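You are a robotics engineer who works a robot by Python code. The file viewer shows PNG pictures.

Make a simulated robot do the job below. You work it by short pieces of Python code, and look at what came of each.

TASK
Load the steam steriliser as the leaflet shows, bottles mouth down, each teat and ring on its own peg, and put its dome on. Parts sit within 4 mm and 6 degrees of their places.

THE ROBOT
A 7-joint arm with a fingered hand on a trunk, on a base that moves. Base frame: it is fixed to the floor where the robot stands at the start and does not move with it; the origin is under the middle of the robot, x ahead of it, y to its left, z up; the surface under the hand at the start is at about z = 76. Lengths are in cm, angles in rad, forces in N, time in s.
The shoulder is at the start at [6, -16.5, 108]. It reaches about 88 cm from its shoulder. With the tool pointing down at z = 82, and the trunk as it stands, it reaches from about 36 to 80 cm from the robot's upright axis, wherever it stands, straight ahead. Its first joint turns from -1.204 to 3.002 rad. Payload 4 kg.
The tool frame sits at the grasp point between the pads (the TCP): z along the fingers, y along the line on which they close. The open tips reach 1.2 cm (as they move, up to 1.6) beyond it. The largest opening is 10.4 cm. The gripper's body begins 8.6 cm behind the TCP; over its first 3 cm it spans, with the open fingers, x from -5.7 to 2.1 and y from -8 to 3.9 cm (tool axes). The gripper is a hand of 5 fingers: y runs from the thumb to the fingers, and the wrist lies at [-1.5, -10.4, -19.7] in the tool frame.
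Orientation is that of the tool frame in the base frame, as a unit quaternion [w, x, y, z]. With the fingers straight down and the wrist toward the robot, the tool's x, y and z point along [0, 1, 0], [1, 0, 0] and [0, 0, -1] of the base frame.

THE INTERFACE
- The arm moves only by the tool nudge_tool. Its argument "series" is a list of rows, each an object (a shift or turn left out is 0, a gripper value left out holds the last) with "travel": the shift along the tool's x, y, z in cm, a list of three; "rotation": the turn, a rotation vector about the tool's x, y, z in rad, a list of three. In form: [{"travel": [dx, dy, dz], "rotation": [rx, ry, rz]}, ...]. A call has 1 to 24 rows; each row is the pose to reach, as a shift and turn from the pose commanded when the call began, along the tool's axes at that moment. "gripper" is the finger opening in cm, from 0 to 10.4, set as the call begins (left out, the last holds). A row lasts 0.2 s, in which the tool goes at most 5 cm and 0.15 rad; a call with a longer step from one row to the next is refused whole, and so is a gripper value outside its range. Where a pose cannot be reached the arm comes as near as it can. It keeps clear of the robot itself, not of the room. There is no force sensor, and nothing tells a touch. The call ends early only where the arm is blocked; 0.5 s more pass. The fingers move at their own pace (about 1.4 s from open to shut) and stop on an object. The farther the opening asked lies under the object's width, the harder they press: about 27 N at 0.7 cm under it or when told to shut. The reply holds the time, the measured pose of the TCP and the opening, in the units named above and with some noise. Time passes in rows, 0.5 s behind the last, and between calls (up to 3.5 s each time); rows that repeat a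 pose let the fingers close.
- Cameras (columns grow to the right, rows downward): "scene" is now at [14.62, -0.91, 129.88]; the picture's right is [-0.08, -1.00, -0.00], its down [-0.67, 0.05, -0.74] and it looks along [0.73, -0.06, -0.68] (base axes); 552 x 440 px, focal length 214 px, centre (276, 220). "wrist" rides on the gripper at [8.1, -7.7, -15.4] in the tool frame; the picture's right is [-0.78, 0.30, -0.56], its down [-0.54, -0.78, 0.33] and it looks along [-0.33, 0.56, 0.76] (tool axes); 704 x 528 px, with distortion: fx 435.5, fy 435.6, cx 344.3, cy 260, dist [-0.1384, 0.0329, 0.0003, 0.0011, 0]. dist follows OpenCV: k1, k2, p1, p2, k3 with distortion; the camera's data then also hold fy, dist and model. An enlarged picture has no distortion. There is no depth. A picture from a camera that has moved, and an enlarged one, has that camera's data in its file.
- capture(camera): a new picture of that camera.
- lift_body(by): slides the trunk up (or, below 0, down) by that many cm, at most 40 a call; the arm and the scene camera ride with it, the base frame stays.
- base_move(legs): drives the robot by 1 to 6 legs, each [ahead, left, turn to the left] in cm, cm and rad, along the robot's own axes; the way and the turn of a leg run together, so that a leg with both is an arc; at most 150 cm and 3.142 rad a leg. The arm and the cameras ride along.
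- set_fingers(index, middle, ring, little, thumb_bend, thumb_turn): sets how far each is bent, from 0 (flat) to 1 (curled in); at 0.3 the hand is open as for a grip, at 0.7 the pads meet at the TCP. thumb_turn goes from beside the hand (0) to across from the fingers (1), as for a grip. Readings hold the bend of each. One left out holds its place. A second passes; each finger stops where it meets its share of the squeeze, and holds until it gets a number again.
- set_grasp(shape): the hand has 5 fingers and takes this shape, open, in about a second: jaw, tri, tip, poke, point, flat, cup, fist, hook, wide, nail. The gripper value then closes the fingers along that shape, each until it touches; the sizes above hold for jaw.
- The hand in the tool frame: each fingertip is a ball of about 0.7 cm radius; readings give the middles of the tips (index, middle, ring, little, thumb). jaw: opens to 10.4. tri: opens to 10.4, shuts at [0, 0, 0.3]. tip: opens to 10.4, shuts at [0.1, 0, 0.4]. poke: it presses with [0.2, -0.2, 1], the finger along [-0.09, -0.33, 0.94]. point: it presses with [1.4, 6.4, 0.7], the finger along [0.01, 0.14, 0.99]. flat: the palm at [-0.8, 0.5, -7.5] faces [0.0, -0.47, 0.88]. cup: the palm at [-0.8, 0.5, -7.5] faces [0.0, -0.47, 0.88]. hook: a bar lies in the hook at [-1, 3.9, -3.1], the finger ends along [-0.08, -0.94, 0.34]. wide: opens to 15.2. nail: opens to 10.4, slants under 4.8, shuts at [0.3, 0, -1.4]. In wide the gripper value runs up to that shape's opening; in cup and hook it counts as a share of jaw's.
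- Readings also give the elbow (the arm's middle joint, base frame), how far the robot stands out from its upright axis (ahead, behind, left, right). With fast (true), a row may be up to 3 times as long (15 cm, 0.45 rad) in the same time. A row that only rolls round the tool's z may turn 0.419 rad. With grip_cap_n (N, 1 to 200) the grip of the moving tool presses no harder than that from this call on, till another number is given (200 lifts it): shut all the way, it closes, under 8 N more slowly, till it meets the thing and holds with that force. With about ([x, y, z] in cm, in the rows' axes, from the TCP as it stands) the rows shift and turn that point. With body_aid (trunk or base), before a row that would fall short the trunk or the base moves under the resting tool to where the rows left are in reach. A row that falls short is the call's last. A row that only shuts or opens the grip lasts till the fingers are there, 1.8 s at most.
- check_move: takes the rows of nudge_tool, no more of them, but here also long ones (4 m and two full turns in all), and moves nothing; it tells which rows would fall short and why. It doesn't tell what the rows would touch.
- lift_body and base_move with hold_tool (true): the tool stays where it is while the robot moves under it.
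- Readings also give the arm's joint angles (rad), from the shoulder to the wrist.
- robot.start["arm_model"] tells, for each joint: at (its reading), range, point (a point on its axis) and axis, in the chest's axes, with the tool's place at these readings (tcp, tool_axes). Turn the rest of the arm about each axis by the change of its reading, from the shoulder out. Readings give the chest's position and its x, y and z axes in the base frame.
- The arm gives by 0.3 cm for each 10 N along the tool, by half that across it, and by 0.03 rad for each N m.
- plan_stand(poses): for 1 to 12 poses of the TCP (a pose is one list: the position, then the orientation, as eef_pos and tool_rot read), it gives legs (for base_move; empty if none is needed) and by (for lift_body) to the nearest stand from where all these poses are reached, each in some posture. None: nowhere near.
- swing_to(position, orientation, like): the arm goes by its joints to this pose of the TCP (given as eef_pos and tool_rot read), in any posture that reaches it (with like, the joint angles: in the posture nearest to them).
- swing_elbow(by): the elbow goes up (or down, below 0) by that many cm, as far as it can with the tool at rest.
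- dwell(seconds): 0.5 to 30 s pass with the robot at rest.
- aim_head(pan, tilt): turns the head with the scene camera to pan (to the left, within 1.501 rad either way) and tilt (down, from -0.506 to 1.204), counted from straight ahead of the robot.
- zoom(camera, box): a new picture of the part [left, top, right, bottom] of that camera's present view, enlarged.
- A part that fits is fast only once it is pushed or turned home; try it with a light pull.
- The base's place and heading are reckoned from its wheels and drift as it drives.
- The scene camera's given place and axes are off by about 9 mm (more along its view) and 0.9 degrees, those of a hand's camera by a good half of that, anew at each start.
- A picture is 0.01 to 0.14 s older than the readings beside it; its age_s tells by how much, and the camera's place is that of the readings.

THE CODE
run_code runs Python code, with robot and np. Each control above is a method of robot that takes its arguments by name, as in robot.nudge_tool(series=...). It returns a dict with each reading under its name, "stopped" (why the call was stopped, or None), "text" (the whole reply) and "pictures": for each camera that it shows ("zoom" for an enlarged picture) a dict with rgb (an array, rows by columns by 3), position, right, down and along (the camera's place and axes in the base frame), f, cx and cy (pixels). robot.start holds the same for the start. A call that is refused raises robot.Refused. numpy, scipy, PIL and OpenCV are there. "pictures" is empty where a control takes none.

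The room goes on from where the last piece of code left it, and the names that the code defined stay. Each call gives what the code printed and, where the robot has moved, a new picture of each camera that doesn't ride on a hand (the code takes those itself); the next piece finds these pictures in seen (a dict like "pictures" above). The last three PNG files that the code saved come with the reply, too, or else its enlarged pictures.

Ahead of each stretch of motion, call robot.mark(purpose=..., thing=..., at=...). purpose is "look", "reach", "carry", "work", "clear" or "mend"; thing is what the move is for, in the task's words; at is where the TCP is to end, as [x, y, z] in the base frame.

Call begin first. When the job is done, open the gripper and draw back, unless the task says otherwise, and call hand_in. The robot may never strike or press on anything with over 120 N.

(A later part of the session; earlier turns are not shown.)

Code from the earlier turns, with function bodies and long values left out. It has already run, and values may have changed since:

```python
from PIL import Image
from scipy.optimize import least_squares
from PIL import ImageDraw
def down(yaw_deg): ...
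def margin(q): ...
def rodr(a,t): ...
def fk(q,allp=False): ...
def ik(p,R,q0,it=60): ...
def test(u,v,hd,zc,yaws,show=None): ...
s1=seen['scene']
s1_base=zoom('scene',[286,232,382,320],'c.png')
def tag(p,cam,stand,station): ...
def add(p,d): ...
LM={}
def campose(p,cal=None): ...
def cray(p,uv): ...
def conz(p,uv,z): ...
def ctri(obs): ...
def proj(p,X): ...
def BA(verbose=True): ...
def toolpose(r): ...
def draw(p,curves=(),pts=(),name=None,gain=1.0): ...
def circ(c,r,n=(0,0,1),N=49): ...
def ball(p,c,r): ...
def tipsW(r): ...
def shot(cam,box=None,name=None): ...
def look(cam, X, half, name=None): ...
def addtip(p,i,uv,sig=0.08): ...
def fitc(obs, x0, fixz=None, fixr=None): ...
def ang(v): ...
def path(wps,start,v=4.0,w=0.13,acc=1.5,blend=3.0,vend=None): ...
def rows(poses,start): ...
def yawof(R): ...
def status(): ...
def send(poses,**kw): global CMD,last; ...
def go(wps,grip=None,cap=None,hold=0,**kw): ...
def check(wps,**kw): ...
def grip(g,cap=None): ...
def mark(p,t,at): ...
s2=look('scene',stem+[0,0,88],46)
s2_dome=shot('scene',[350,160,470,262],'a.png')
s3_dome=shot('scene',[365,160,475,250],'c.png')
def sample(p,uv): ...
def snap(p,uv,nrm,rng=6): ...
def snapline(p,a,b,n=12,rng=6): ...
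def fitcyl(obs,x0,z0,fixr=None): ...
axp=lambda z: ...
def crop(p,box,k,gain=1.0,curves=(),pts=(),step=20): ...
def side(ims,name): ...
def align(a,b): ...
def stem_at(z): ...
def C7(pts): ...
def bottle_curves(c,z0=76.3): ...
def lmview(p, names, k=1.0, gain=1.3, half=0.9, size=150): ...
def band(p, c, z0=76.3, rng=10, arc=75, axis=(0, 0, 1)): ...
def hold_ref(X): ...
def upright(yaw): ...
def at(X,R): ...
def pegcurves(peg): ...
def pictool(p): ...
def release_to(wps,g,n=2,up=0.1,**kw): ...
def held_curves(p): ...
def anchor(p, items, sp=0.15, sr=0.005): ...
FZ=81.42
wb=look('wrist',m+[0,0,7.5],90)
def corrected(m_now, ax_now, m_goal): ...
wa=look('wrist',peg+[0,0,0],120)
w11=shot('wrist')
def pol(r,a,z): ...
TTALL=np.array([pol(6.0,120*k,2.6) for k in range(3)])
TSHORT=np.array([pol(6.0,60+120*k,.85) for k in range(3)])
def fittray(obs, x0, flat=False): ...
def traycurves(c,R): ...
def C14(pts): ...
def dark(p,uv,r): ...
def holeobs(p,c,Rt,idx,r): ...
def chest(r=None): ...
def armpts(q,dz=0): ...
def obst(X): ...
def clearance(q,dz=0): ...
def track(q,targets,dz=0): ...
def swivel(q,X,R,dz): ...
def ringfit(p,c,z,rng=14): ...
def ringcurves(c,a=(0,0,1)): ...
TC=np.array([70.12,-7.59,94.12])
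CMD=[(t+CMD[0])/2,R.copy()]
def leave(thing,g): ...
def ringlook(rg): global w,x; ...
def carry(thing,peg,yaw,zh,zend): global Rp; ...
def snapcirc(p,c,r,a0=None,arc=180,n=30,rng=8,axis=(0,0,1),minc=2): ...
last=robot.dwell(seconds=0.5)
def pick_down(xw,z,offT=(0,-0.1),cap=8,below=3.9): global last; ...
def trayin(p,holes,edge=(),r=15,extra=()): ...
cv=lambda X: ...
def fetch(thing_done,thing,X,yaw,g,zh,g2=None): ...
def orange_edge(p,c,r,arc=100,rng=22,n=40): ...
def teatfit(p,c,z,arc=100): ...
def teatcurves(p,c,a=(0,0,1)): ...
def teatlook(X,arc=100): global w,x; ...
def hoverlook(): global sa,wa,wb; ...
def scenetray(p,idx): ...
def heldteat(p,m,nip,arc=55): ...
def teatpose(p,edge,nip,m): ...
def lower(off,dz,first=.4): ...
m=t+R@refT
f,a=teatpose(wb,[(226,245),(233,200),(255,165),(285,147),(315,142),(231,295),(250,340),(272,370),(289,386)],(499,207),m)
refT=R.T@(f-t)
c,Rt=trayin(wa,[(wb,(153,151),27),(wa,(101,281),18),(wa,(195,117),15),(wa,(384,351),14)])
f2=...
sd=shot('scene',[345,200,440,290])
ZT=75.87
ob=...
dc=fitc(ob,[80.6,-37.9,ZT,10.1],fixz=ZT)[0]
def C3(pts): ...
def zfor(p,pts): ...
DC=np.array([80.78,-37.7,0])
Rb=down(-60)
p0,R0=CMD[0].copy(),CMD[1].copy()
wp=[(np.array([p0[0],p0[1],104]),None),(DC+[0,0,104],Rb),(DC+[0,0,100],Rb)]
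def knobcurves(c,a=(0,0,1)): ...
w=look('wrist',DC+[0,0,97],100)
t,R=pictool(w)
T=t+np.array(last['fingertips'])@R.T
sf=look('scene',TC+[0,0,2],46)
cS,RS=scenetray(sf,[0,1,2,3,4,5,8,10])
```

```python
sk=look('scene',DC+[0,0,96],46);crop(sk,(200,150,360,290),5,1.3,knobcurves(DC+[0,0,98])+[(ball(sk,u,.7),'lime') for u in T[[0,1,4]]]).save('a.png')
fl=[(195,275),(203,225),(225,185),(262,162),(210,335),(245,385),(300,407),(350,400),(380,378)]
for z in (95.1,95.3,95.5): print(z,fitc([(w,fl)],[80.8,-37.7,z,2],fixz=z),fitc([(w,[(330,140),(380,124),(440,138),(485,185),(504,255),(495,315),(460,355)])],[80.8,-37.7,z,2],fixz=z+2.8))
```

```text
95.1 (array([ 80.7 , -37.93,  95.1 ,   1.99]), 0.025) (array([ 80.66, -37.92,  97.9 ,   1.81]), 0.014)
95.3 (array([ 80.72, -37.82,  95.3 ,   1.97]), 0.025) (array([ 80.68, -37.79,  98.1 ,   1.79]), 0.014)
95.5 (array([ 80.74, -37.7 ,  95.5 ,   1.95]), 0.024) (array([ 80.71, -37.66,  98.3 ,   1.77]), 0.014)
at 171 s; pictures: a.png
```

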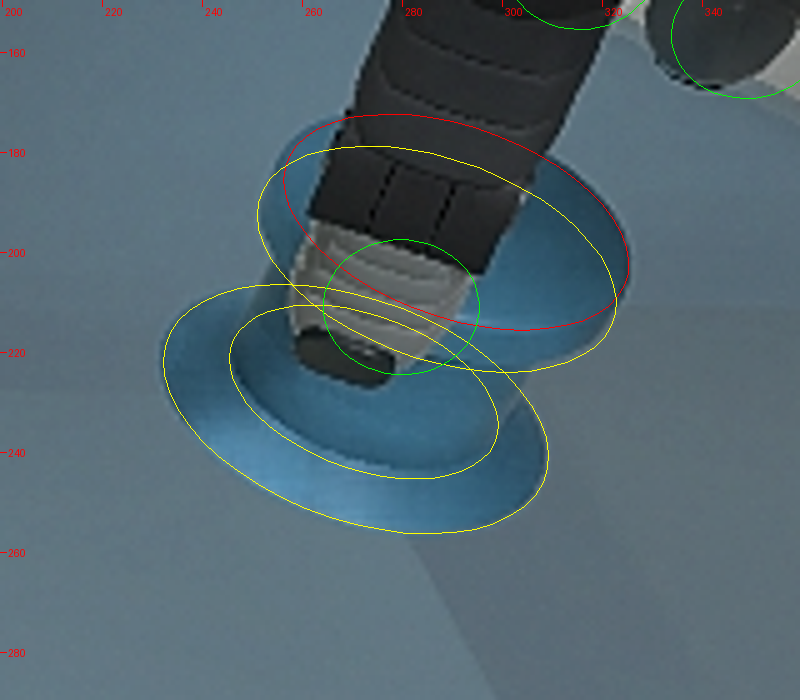

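```python
x=np.array([80.7,-37.87,95.2])
pick_down(x,96.72,offT=(0.0,0.0),cap=22,below=2.6)
w=look('wrist',DC+[0,0,97],100);t,R=pictool(w);T=t+np.array(last['fingertips'])@R.T;print(t)
draw(w,knobcurves(np.array([80.7,-37.87,98.05]))+[(ball(w,u,.7),'lime') for u in T[[0,1,4]]],name='a.png',gain=1.6)
wd=shot('wrist');draw(wd,[circ([80.75,-37.8,ZT],10,N=120)],name='b.png',gain=1.3)
sd=shot('scene',[345,200,440,290]);draw(sd,[circ([80.78,-37.7,ZT],10,N=120)],name='c.png',gain=1.3)
```

```text
t=172.4 tcp [ 80.83 -37.7   96.83] yaw -60.5 zaxis [-0.001, -0.002, -1.0] err [-0.29  0.15 -0.12] open 5.28 q [ 1.78  1.04 -2.12  1.33 -2.06  1.03 -1.73] stopped None
t=174.9 tcp [ 80.79 -37.8   96.96] yaw -60.3 zaxis [0.003, -0.005, -1.0] err [-0.33  0.05  0.01] open 2.1 q [ 1.78  1.05 -2.12  1.35 -2.07  1.03 -1.73] stopped None
tips [[0.93, 1.85, 0.37], [-0.96, 1.79, 0.38], [-2.54, -0.75, -6.41], [-3.62, -0.7, -6.89], [0.14, -1.77, 0.17]]
[ 80.66 -37.84  97.04]
at 175 s; pictures: scene, a.png, b.png, c.png
```

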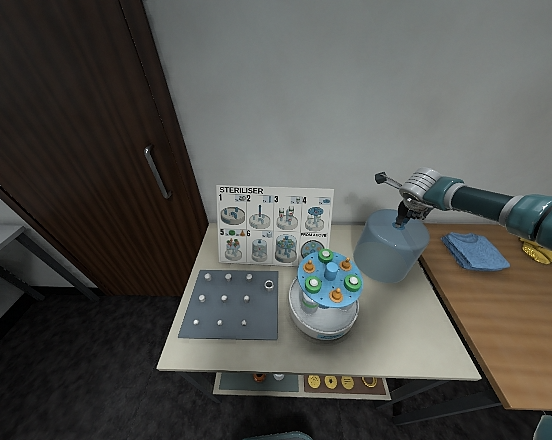

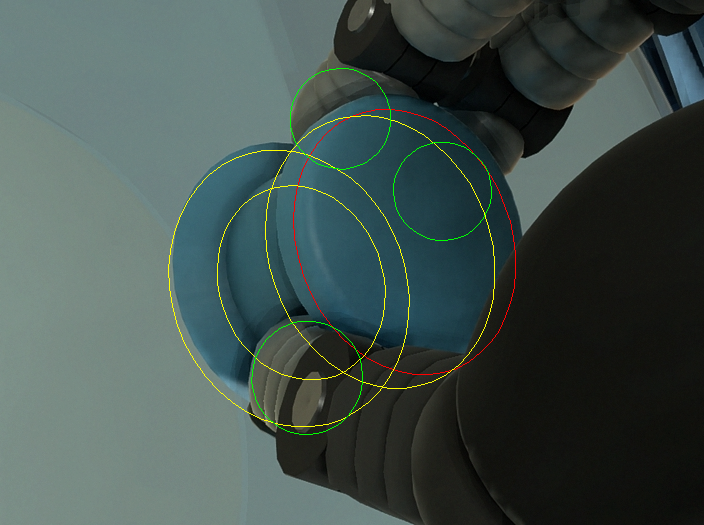

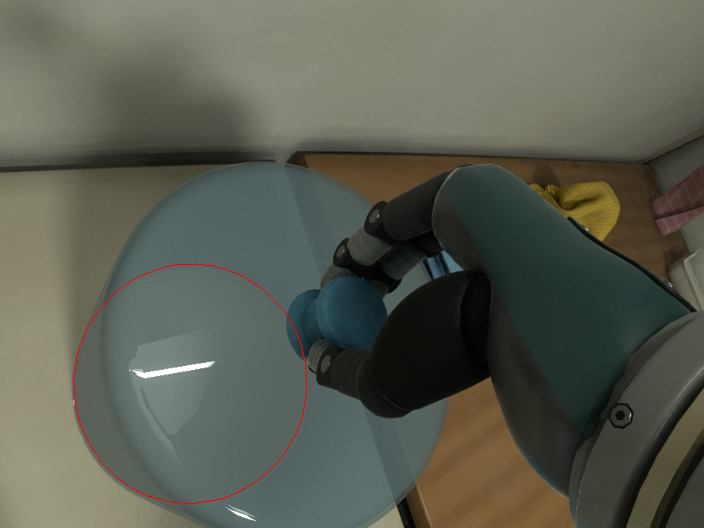

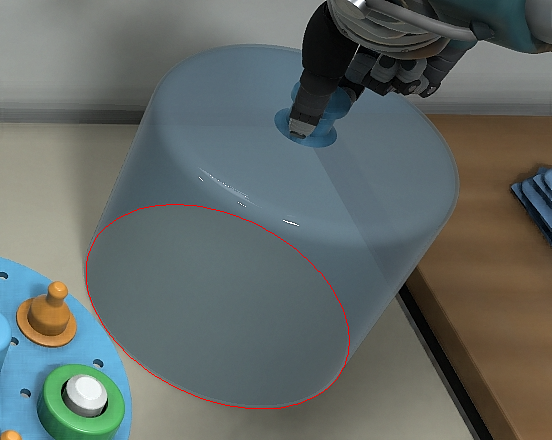

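```python
s_now=shot('scene')
br=conz(s1,(335,238),ZT);tr_,e=ctri([(s2 if False else s1,(343,146)),(s_now,(334,190))]);print('leaflet corners',br,tr_,e)
a_,b_=DC[:2],np.array([70.05,-7.6])
for P in (br,tr_,br+(tr_-br)*(100-ZT)/(tr_[2]-ZT)):
    s=np.clip((P[:2]-a_)@(b_-a_)/((b_-a_)@(b_-a_)),0,1);print(P,np.linalg.norm(P[:2]-(a_+s*(b_-a_)))-10)
t,R=toolpose(last);tp,Rp_=pictool(w);tm=(t+tp)/2
refT=R.T@(np.array([80.78,-37.8,ZT])-tm);axT=R.T@np.array([0,0,1.]);print(refT)
BC=(LM['pegB']+LM['pegL']+LM['pegR'])/3;print(BC)
Rp=upright(-70);CMD=[(t+CMD[0])/2,R.copy()]
wp=[(t+[0,0,25.5],None),(at([BC[0],BC[1],101.2],Rp),Rp),(at([BC[0],BC[1],99.8],Rp),Rp)]
check(wp,v=3.2,acc=.6,blend=7)
```

```text
leaflet corners [ 84.2  -16.54  75.87] [ 97.55 -20.87 101.8 ] [0.21, 0.21]
[ 84.2  -16.54  75.87] 0.32760102630224175
[ 97.55 -20.87 101.8 ] 11.450739658288121
[ 96.63 -20.57 100.  ] 10.678618764825359
[ 0.05 -0.12 21.13]
[70.08 -7.61 85.8 ]
24 every row is in reach
fingertips at the last pose, as now bent (base frame): [[71.4, -9.2, 120.6], [69.7, -9.8, 120.6], [67.5, -8.0, 127.4], [66.3, -8.4, 127.9], [69.5, -6.2, 120.8]]
at 175 s; pictures: scene
```

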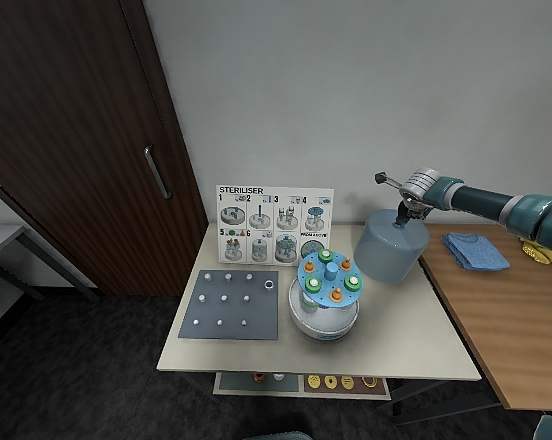

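```python
print(len(path(wp,CMD,v=3.7,acc=.65,blend=7)))
mark('carry','dome',at([BC[0],BC[1],FZ],Rp))
go(wp,v=3.7,acc=.65,blend=7)
print(last['fingertips'])
def domelook(zoomz):
    global wd,sd,m,a
    wd=shot('wrist',[20,200,400,528]);t,R=pictool(wd);m=t+R@refT;a=R@axT;print('rim',m,a)
    sd=look('scene',[70,-7.6,zoomz],75)
    cv=[circ(m,10,a,120),(circ([BC[0],BC[1],82.6],10.75,N=120),'lime'),(circ(cS,8.81,N=120),'yellow')]
    draw(wd,cv,name='a.png',gain=1.3);draw(sd,cv,gain=1.2).resize((1104,880),Image.BICUBIC).save('b.png')
domelook(97)
```

```text
22
t=180.4 tcp [ 69.98  -7.88 120.83] yaw -70.0 zaxis [-0.002, 0.002, -1.0] err [-0.04 -0.26 -0.1 ] open 2.13 q [ 2.41  0.77 -2.03  2.04 -1.54  1.83 -1.05] stopped None
[[0.79, 1.87, 0.45], [-0.99, 1.75, 0.26], [-2.48, -0.55, -6.45], [-3.74, -0.63, -6.98], [0.14, -1.77, 0.17]]
rim [69.99 -7.86 99.92] [ 0.01 -0.    1.  ]
at 180 s; pictures: scene, a.png, b.png
```

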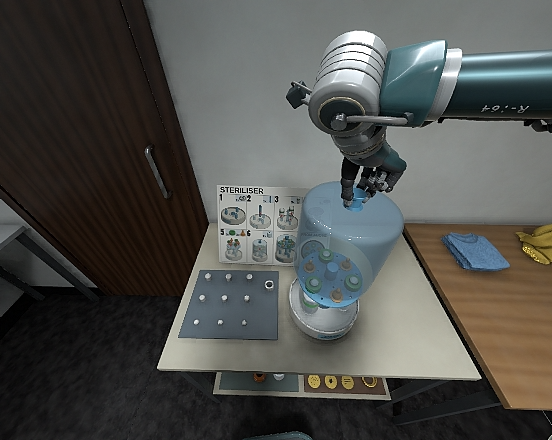

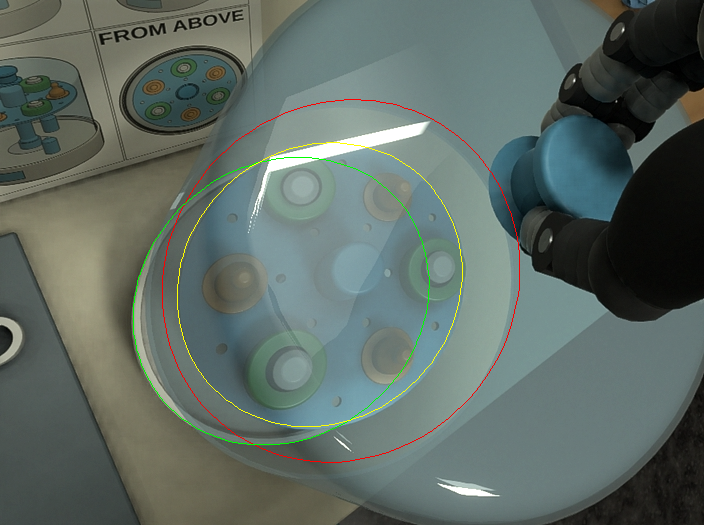

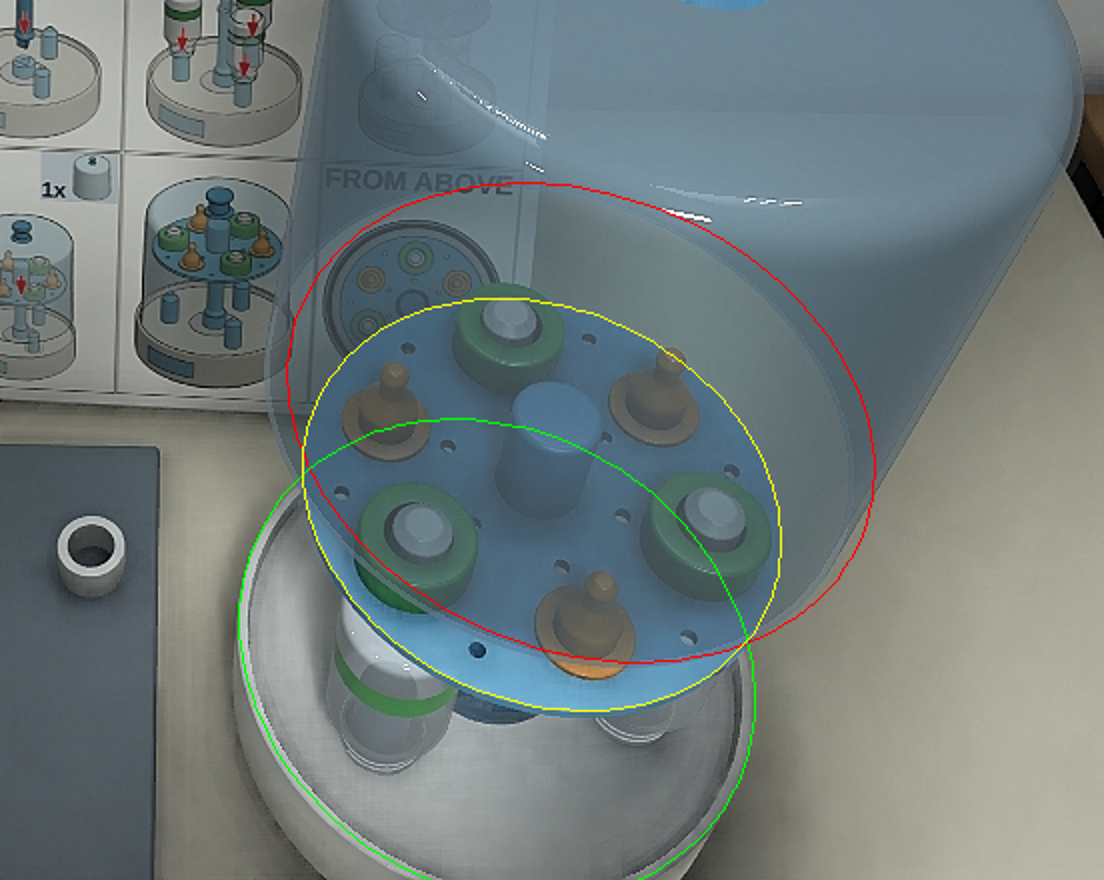

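```python
def H2(pts): return [(x/2-.25,y/2-.25) for x,y in pts]
def refine(p,pts,c,rng=3):
    pts=np.array(pts,float);u0=proj(p,c)[0];return snap(p,pts,pts-u0,rng)[0]
def domefit(outer,inner,knob,m):
    ro=[(cray(p,u),0) for p,us in outer for u in us]+[(cray(p,u),1) for p,us in inner for u in us]
    def f(x):
        a=knob-x[:3];L=np.linalg.norm(a);a=a/L;r=[]
        for (O,D),k in ro:
            P=O+D*((x[:3]-O)@a)/(D@a);r.append((np.linalg.norm(P-x[:3])-x[3+k])/.05)
        return np.r_[r,(L-21.13)/.1,(x[3]-10)/.1,(x[3]-x[4]-.22)/.08]
    s=least_squares(f,np.r_[m,10,9.8],loss='soft_l1');x=s.x;a=(knob-x[:3]);a/=np.linalg.norm(a)
    print('rim',x,'lean',np.degrees(a[:2]),round(float(np.sqrt((s.fun**2).mean())),2));return x[:3],a
so=refine(sd,H2([(266,370),(275,430),(360,555),(430,612),(520,650),(610,662),(700,652),(780,617)]),m,2)
si=refine(sd,H2([(850,470),(830,385),(770,300),(680,230),(590,195),(400,200),(320,245)]),m,4)
wo=refine(wd,[(152,290),(160,345),(186,398),(163,235)],m,4);wi=refine(wd,[(513,270),(500,190),(460,135),(390,108),(495,350),(450,410),(380,447)],m,5)
t,R=pictool(wd);knob=t+R@(refT+21.13*axT)
r1=domefit([(sd,so)],[(sd,si)],knob,m);r2=domefit([(wd,wo)],[(wd,wi)],knob,m)
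mm,aa=domefit([(sd,so),(wd,wo)],[(sd,si),(wd,wi)],knob,m)
for p,nm,k in ((sd,'b.png',2),(wd,'a.png',1)):
    im=draw(p,[circ(mm,10,aa,120)],gain=1.3);d=ImageDraw.Draw(im)
    for u in (np.r_[so,si] if p is sd else np.r_[wo,wi]): d.ellipse([u[0]-2,u[1]-2,u[0]+2,u[1]+2],outline='yellow')
    im.resize((im.width*k,im.height*k),Image.BICUBIC).save(nm)
```

```text
rim [ 70.08  -7.07 100.01   9.95   9.92] lean [ 0.06 -2.38] 1.62
rim [70.31 -8.   99.94 10.39  9.94] lean [-0.56  0.15] 6.21
rim [70.11 -7.26 99.85  9.94  9.91] lean [-0.03 -1.86] 7.23
at 180 s; pictures: b.png, a.png
```

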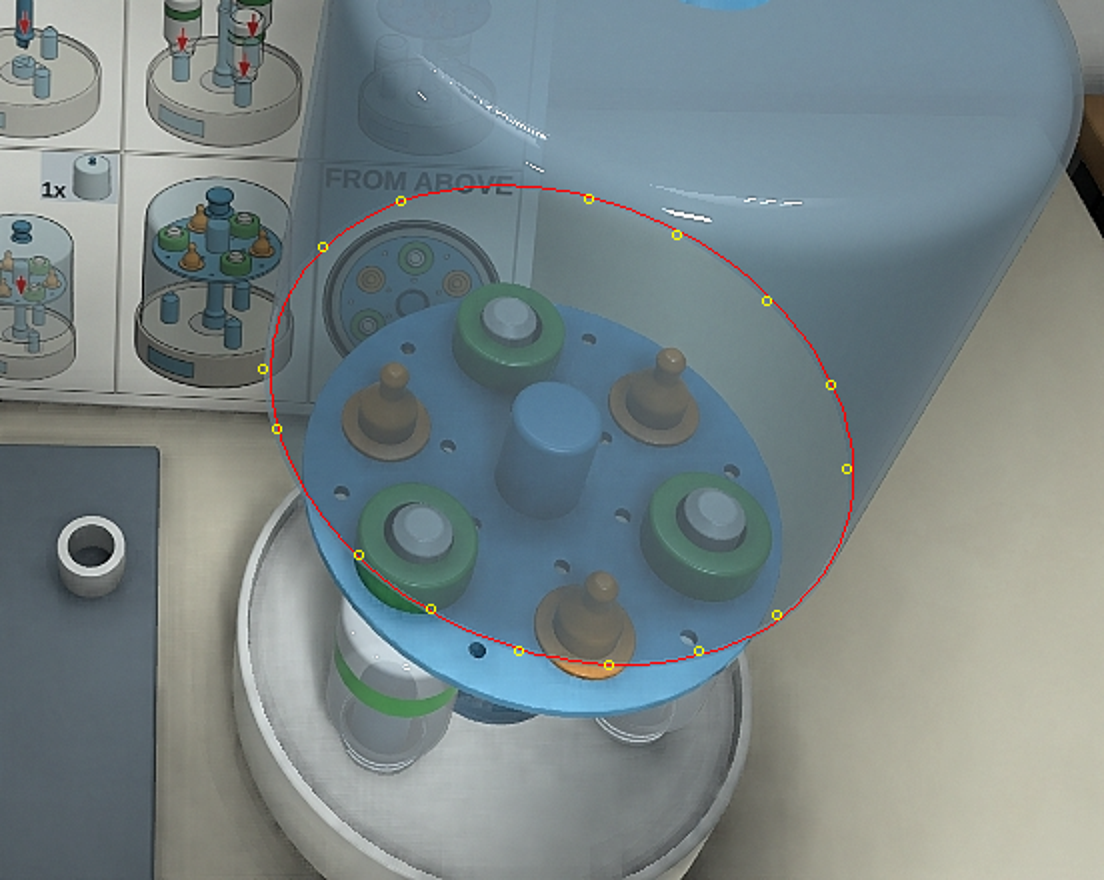

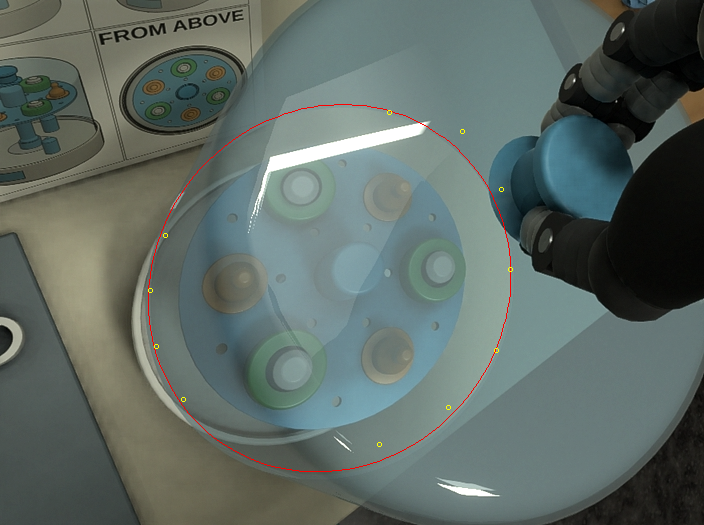

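```python
mm=np.array([70.09,-7.13,99.95]);aa=knob-mm;aa/=np.linalg.norm(aa)
t,R=pictool(wd);refT=R.T@(mm-t);axT=R.T@aa
tm=(t+toolpose(last)[0])/2
mc=CMD[0]+(mm-tm)    # the rim's centre in commanded terms
shift=np.r_[BC[:2]-mm[:2],0]
p1,R1=corrected(mc,aa,mc+shift-[0,0,1.5]);p2,_=corrected(mc,aa,mc+shift+[0,0,83.9-mm[2]])
print(p1,p2)
go([(p1,R1),(p2,R1)],v=2.0,w=.04,acc=.5,blend=1)
print(last['fingertips'])
domelook(86)
```

```text
[ 69.99  -7.28 119.45] [ 69.99  -7.28 104.9 ]
t=183.4 tcp [ 69.93  -7.36 105.  ] yaw -70.1 zaxis [-0.003, -0.041, -0.999] err [-0.06 -0.08  0.1 ] open 2.13 q [ 2.12  0.72 -2.2   2.18 -1.82  1.66 -0.74] stopped None
[[0.83, 1.68, 0.38], [-0.99, 1.75, 0.26], [-2.48, -0.55, -6.45], [-3.74, -0.63, -6.98], [0.05, -1.71, 0.28]]
rim [69.79 -7.29 83.9 ] [ 0. -0.  1.]
at 183 s; pictures: scene, a.png, b.png
```

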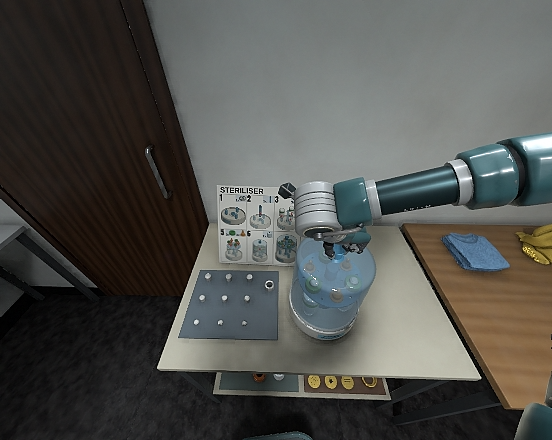

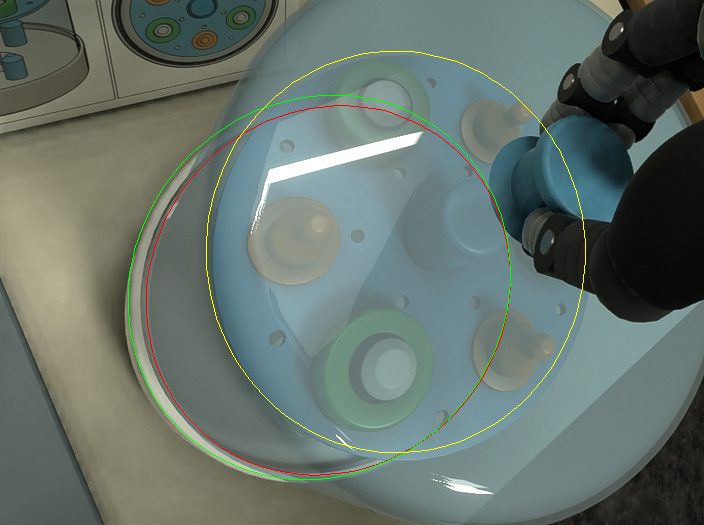

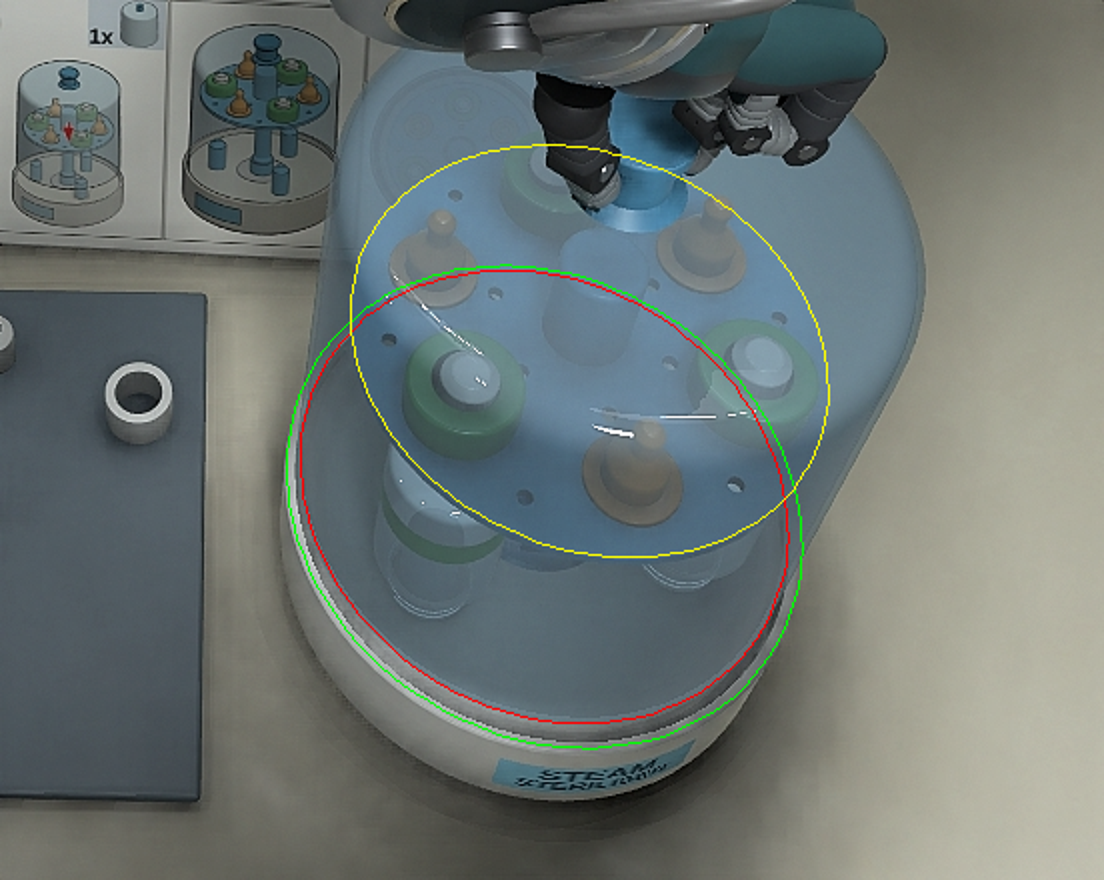

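```python
we=shot('wrist',[40,270,300,520]);draw(we,gain=1.5).resize((1056,787),Image.BICUBIC).save('a.png')
se=shot('scene',[280,270,372,346]);draw(se,gain=1.3).resize((1104,880),Image.BICUBIC).save('b.png')
draw(s1_base,[circ([BC[0],BC[1],82.6],10.75,N=120),circ([BC[0],BC[1],82.6],10.35,N=120),(circ([BC[0],BC[1],81.42],10.35,N=120),'lime')]).resize((1104,880),Image.BICUBIC).save('c.png')
```

```text
at 183 s; pictures: a.png, b.png, c.png
```

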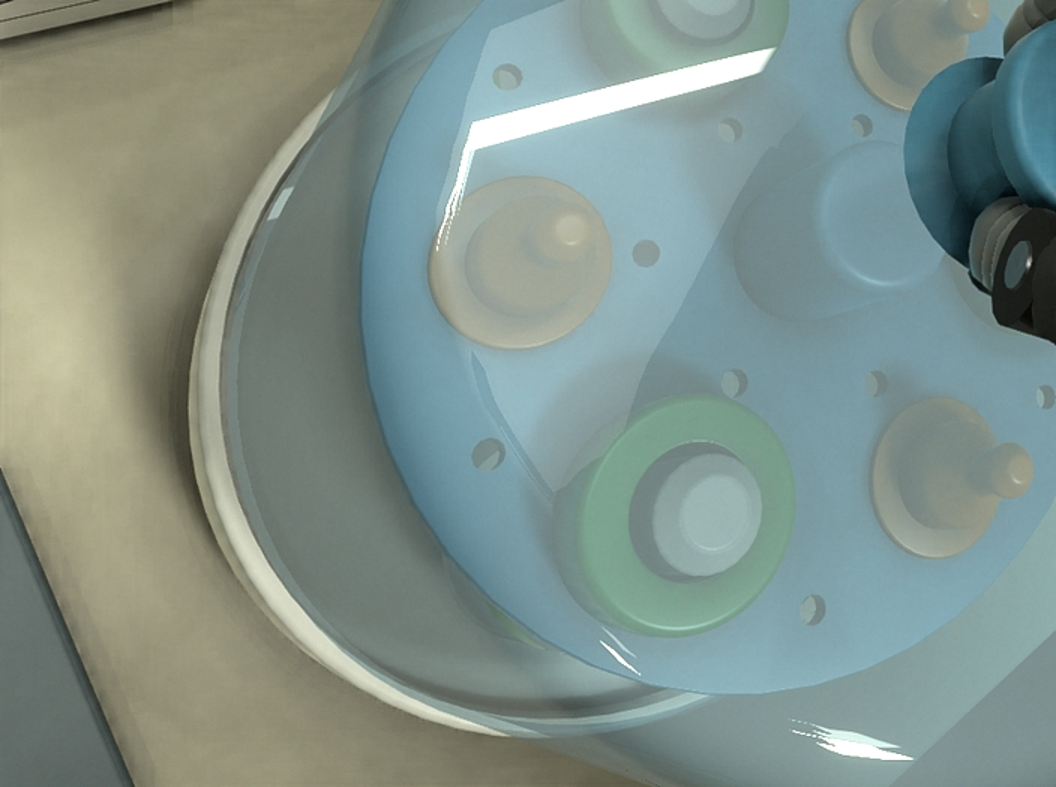

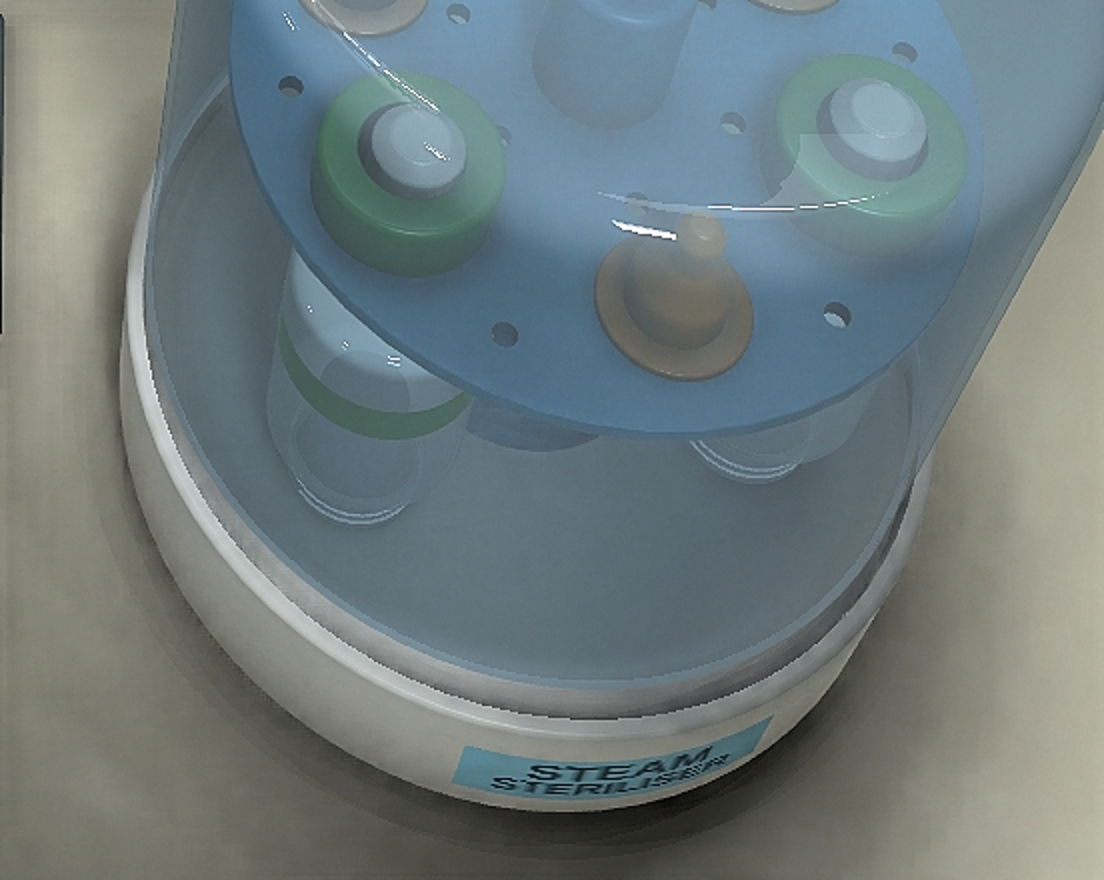

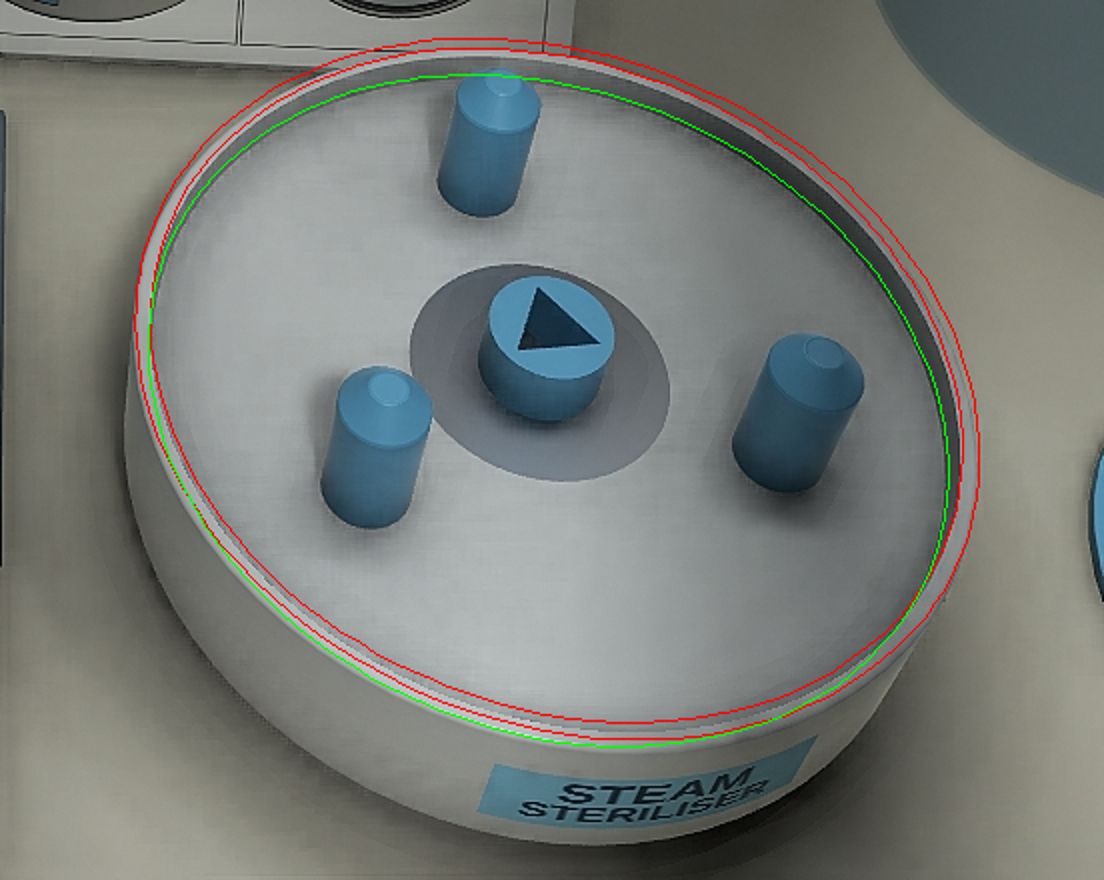

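```python
def H15(pts): return [(x/1.5-.17,y/1.5-.17) for x,y in pts]
cb=np.array([BC[0],BC[1],82.25])
sb_=refine(se,H2([(152,380),(185,463),(240,545),(310,620),(400,677),(500,710),(600,719),(700,706),(780,665),(850,602),(895,535)]),cb,2)
sd_=refine(se,H2([(144,290),(152,360),(190,448),(250,535),(330,607),(420,657),(520,684),(600,690),(700,677),(790,635),(860,568),(900,503)]),cb,2)
wb_=refine(we,H15([(300,152),(255,230),(228,315),(220,400),(230,475),(262,550),(310,615),(375,668),(440,700)]),cb,2)
wd_=refine(we,H15([(305,145),(262,222),(234,310),(224,400),(234,475),(266,552),(314,617),(378,672),(440,705)]),cb,1.5)
bs=fitc([(se,sb_)],list(cb)+[10.4],fixz=82.25);bw=fitc([(we,wb_)],list(cb)+[10.4],fixz=82.25,fixr=bs[0][3]);print(bs,bw)
for z in (83.5,83.7,83.9,84.1):
    ds=fitc([(se,sd_)],list(cb)+[10],fixz=z);dw=fitc([(we,wd_)],list(cb)+[10],fixz=z,fixr=ds[0][3])
    print(z,'scene',ds[0][:2]-bs[0][:2],round(ds[0][3],2),ds[1],'wrist',dw[0][:2]-bw[0][:2],dw[1])
```

```text
(array([70.04, -7.53, 82.25, 10.34]), 0.009) (array([69.88, -7.57, 82.25, 10.34]), 0.008)
83.5 scene [0.23 0.06] 10.31 0.039 wrist [-0.09  0.03] 0.036
83.7 scene [0.14 0.14] 10.28 0.038 wrist [-0.08  0.06] 0.036
83.9 scene [0.05 0.21] 10.25 0.038 wrist [-0.06  0.1 ] 0.036
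84.1 scene [-0.04  0.28] 10.21 0.038 wrist [-0.04  0.14] 0.036
at 183 s; pictures: none, as the robot has not moved
```

```python
t0=toolpose(last)[0]
go([(CMD[0]+[0,-.19,-.5],None),(CMD[0]+[0,-.19,-2.15],None)],v=.6,acc=.4,blend=.2)
t1=toolpose(last)[0];print('went',t1-t0)
we=shot('wrist',[40,270,300,520]);draw(we,gain=1.5).resize((1056,787),Image.BICUBIC).save('a.png')
se=shot('scene',[280,270,372,346]);draw(se,[circ([70.04,-7.53,83.9+(t1-t0)[2]],10.15,N=120)],gain=1.3).resize((1104,880),Image.BICUBIC).save('b.png')
```

```text
t=184.7 tcp [ 69.83  -7.63 102.75] yaw -70.1 zaxis [-0.003, -0.041, -0.999] err [-0.16 -0.16  0.  ] open 2.13 q [ 2.09  0.71 -2.24  2.17 -1.87  1.62 -0.71] stopped None
went [-0.1  -0.27 -2.25]
at 185 s; pictures: scene, a.png, b.png
```

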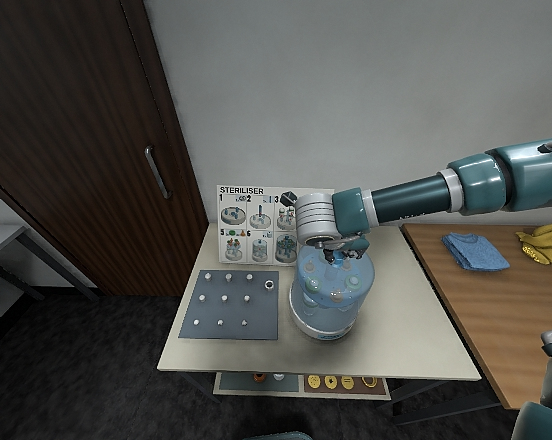

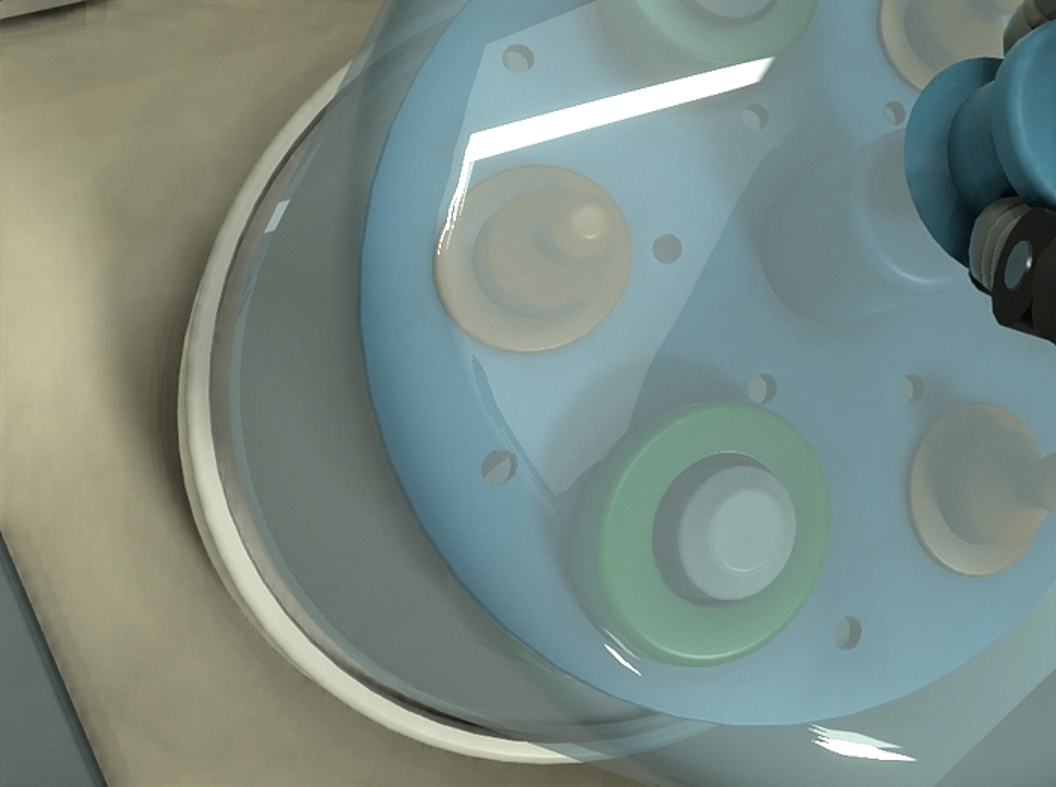

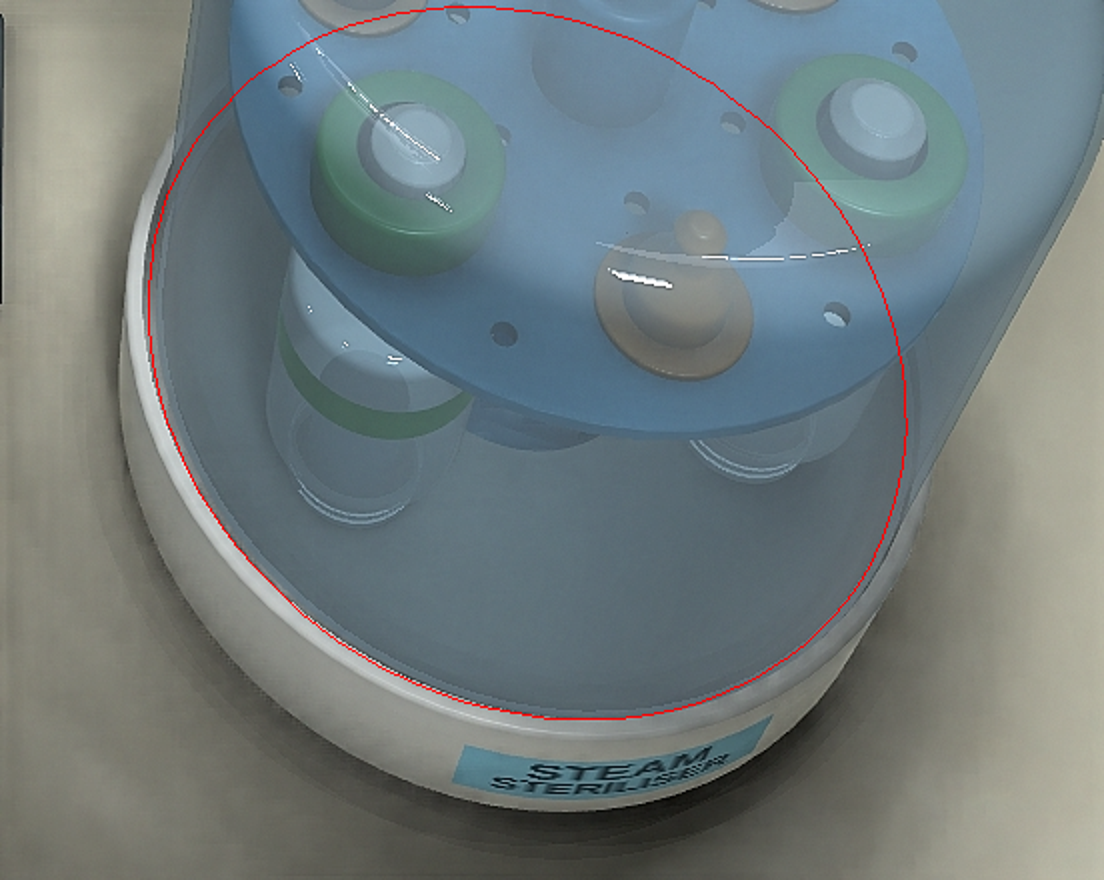

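```python
go([(CMD[0]+[0.05,.08,-.7],None)],v=.35,acc=.3)
t2=toolpose(last)[0];print('went',t2-t0,last['fingertips'])
we=shot('wrist',[40,270,300,520]);draw(we,gain=1.5).resize((1056,787),Image.BICUBIC).save('a.png')
se=shot('scene',[280,270,372,346]);draw(se,gain=1.3).resize((1104,880),Image.BICUBIC).save('b.png')
```

```text
t=185.8 tcp [ 69.79  -7.38 102.28] yaw -69.9 zaxis [-0.003, -0.041, -0.999] err [-0.25  0.01  0.23] open 2.14 q [ 2.08  0.7  -2.24  2.18 -1.88  1.62 -0.69] stopped None
went [-0.14 -0.02 -2.72] [[0.83, 1.68, 0.38], [-0.99, 1.75, 0.26], [-2.48, -0.55, -6.45], [-3.74, -0.63, -6.98], [0.05, -1.71, 0.28]]
at 186 s; pictures: scene, a.png, b.png
```

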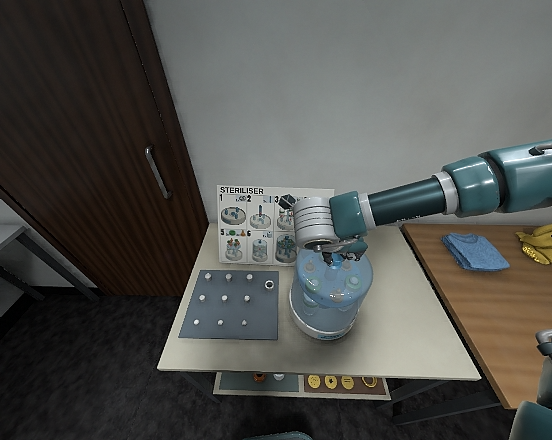

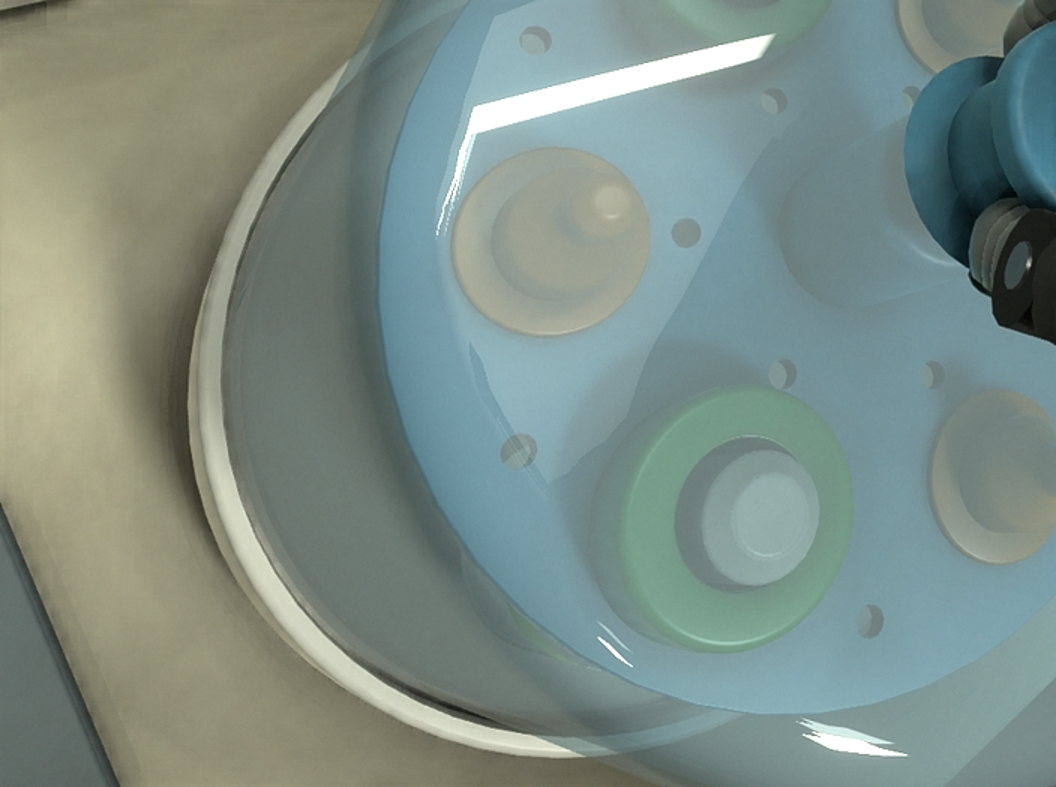

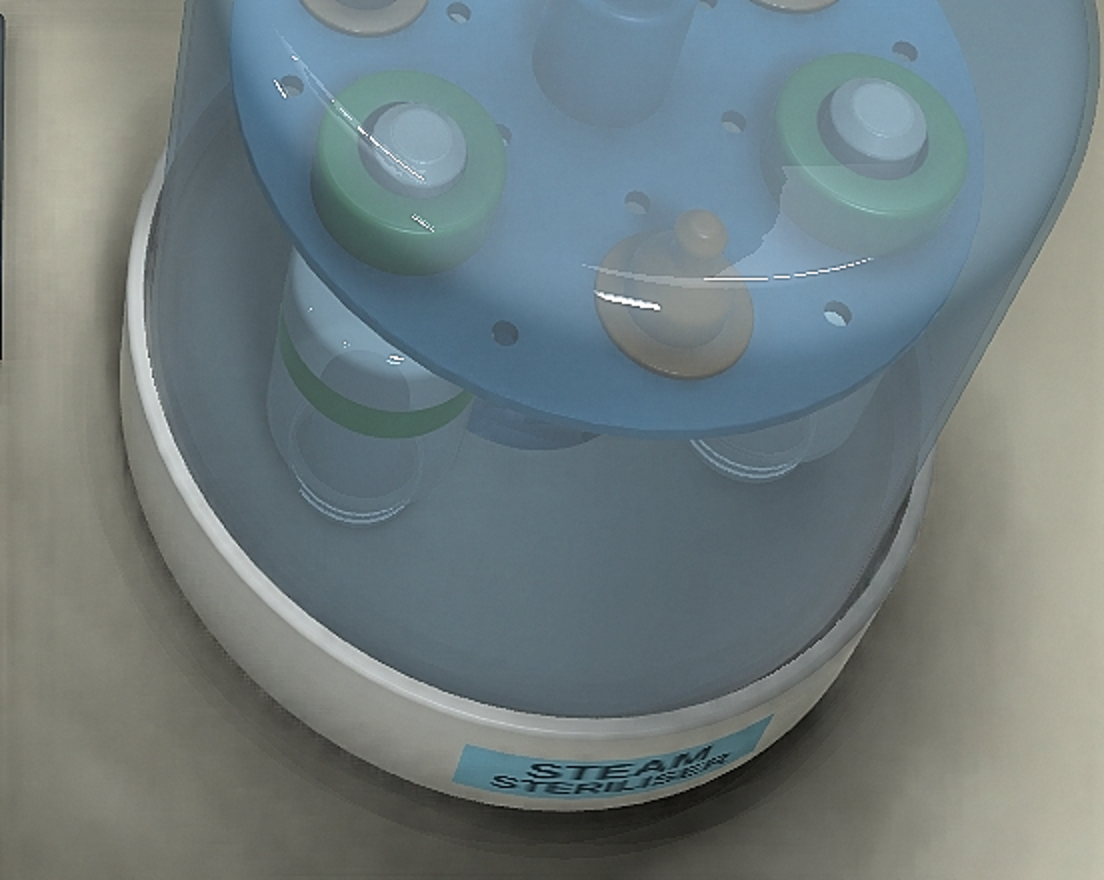

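```python
p0,R0=CMD[0].copy(),CMD[1].copy()
end=np.array([62,-24,113.])
mark('clear','dome',end)
ps=[(p0+[0,0,.08],R0),(p0+[0,0,.16],R0),(p0+[0,0,.24],R0)]
ps+=path([(p0+[0,0,9],R0),(end,down(-55))],ps[-1],v=3.5,acc=.9,blend=4)
print(len(ps),robot.check_move(series=rows(ps,CMD))['text'][:25])
send(ps,gripper=8.0)
sz=look('scene',[70,-7.6,91],62)
ctr=np.array([70.05,-7.57,0])
cv=[circ(ctr+[0,0,81.3+22.13],1.75),circ(ctr+[0,0,81.3+19.25],1.98)]+[(circ([LM[n][0],LM[n][1],81.4],1.7),'yellow') for n in ('pegL','pegR')]
draw(sz,cv,gain=1.2).resize((1104,880),Image.BICUBIC).save('a.png')
wz=shot('wrist');draw(wz,name='b.png',gain=1.3)
sk=look('scene',ctr+[0,0,102],46);crop(sk,(200,150,360,290),5,1.3,knobcurves(ctr+[0,0,81.3+22.13])).save('c.png')
```

```text
15 every row is in reach
fin
t=190.4 tcp [ 61.85 -24.27 112.95] yaw -55.2 zaxis [-0.002, 0.006, -1.0] err [-0.15 -0.27 -0.05] open 7.92 q [ 2.5   1.53 -2.2   2.26 -2.    1.72 -1.74] stopped None
at 190 s; pictures: scene, a.png, b.png, c.png
```

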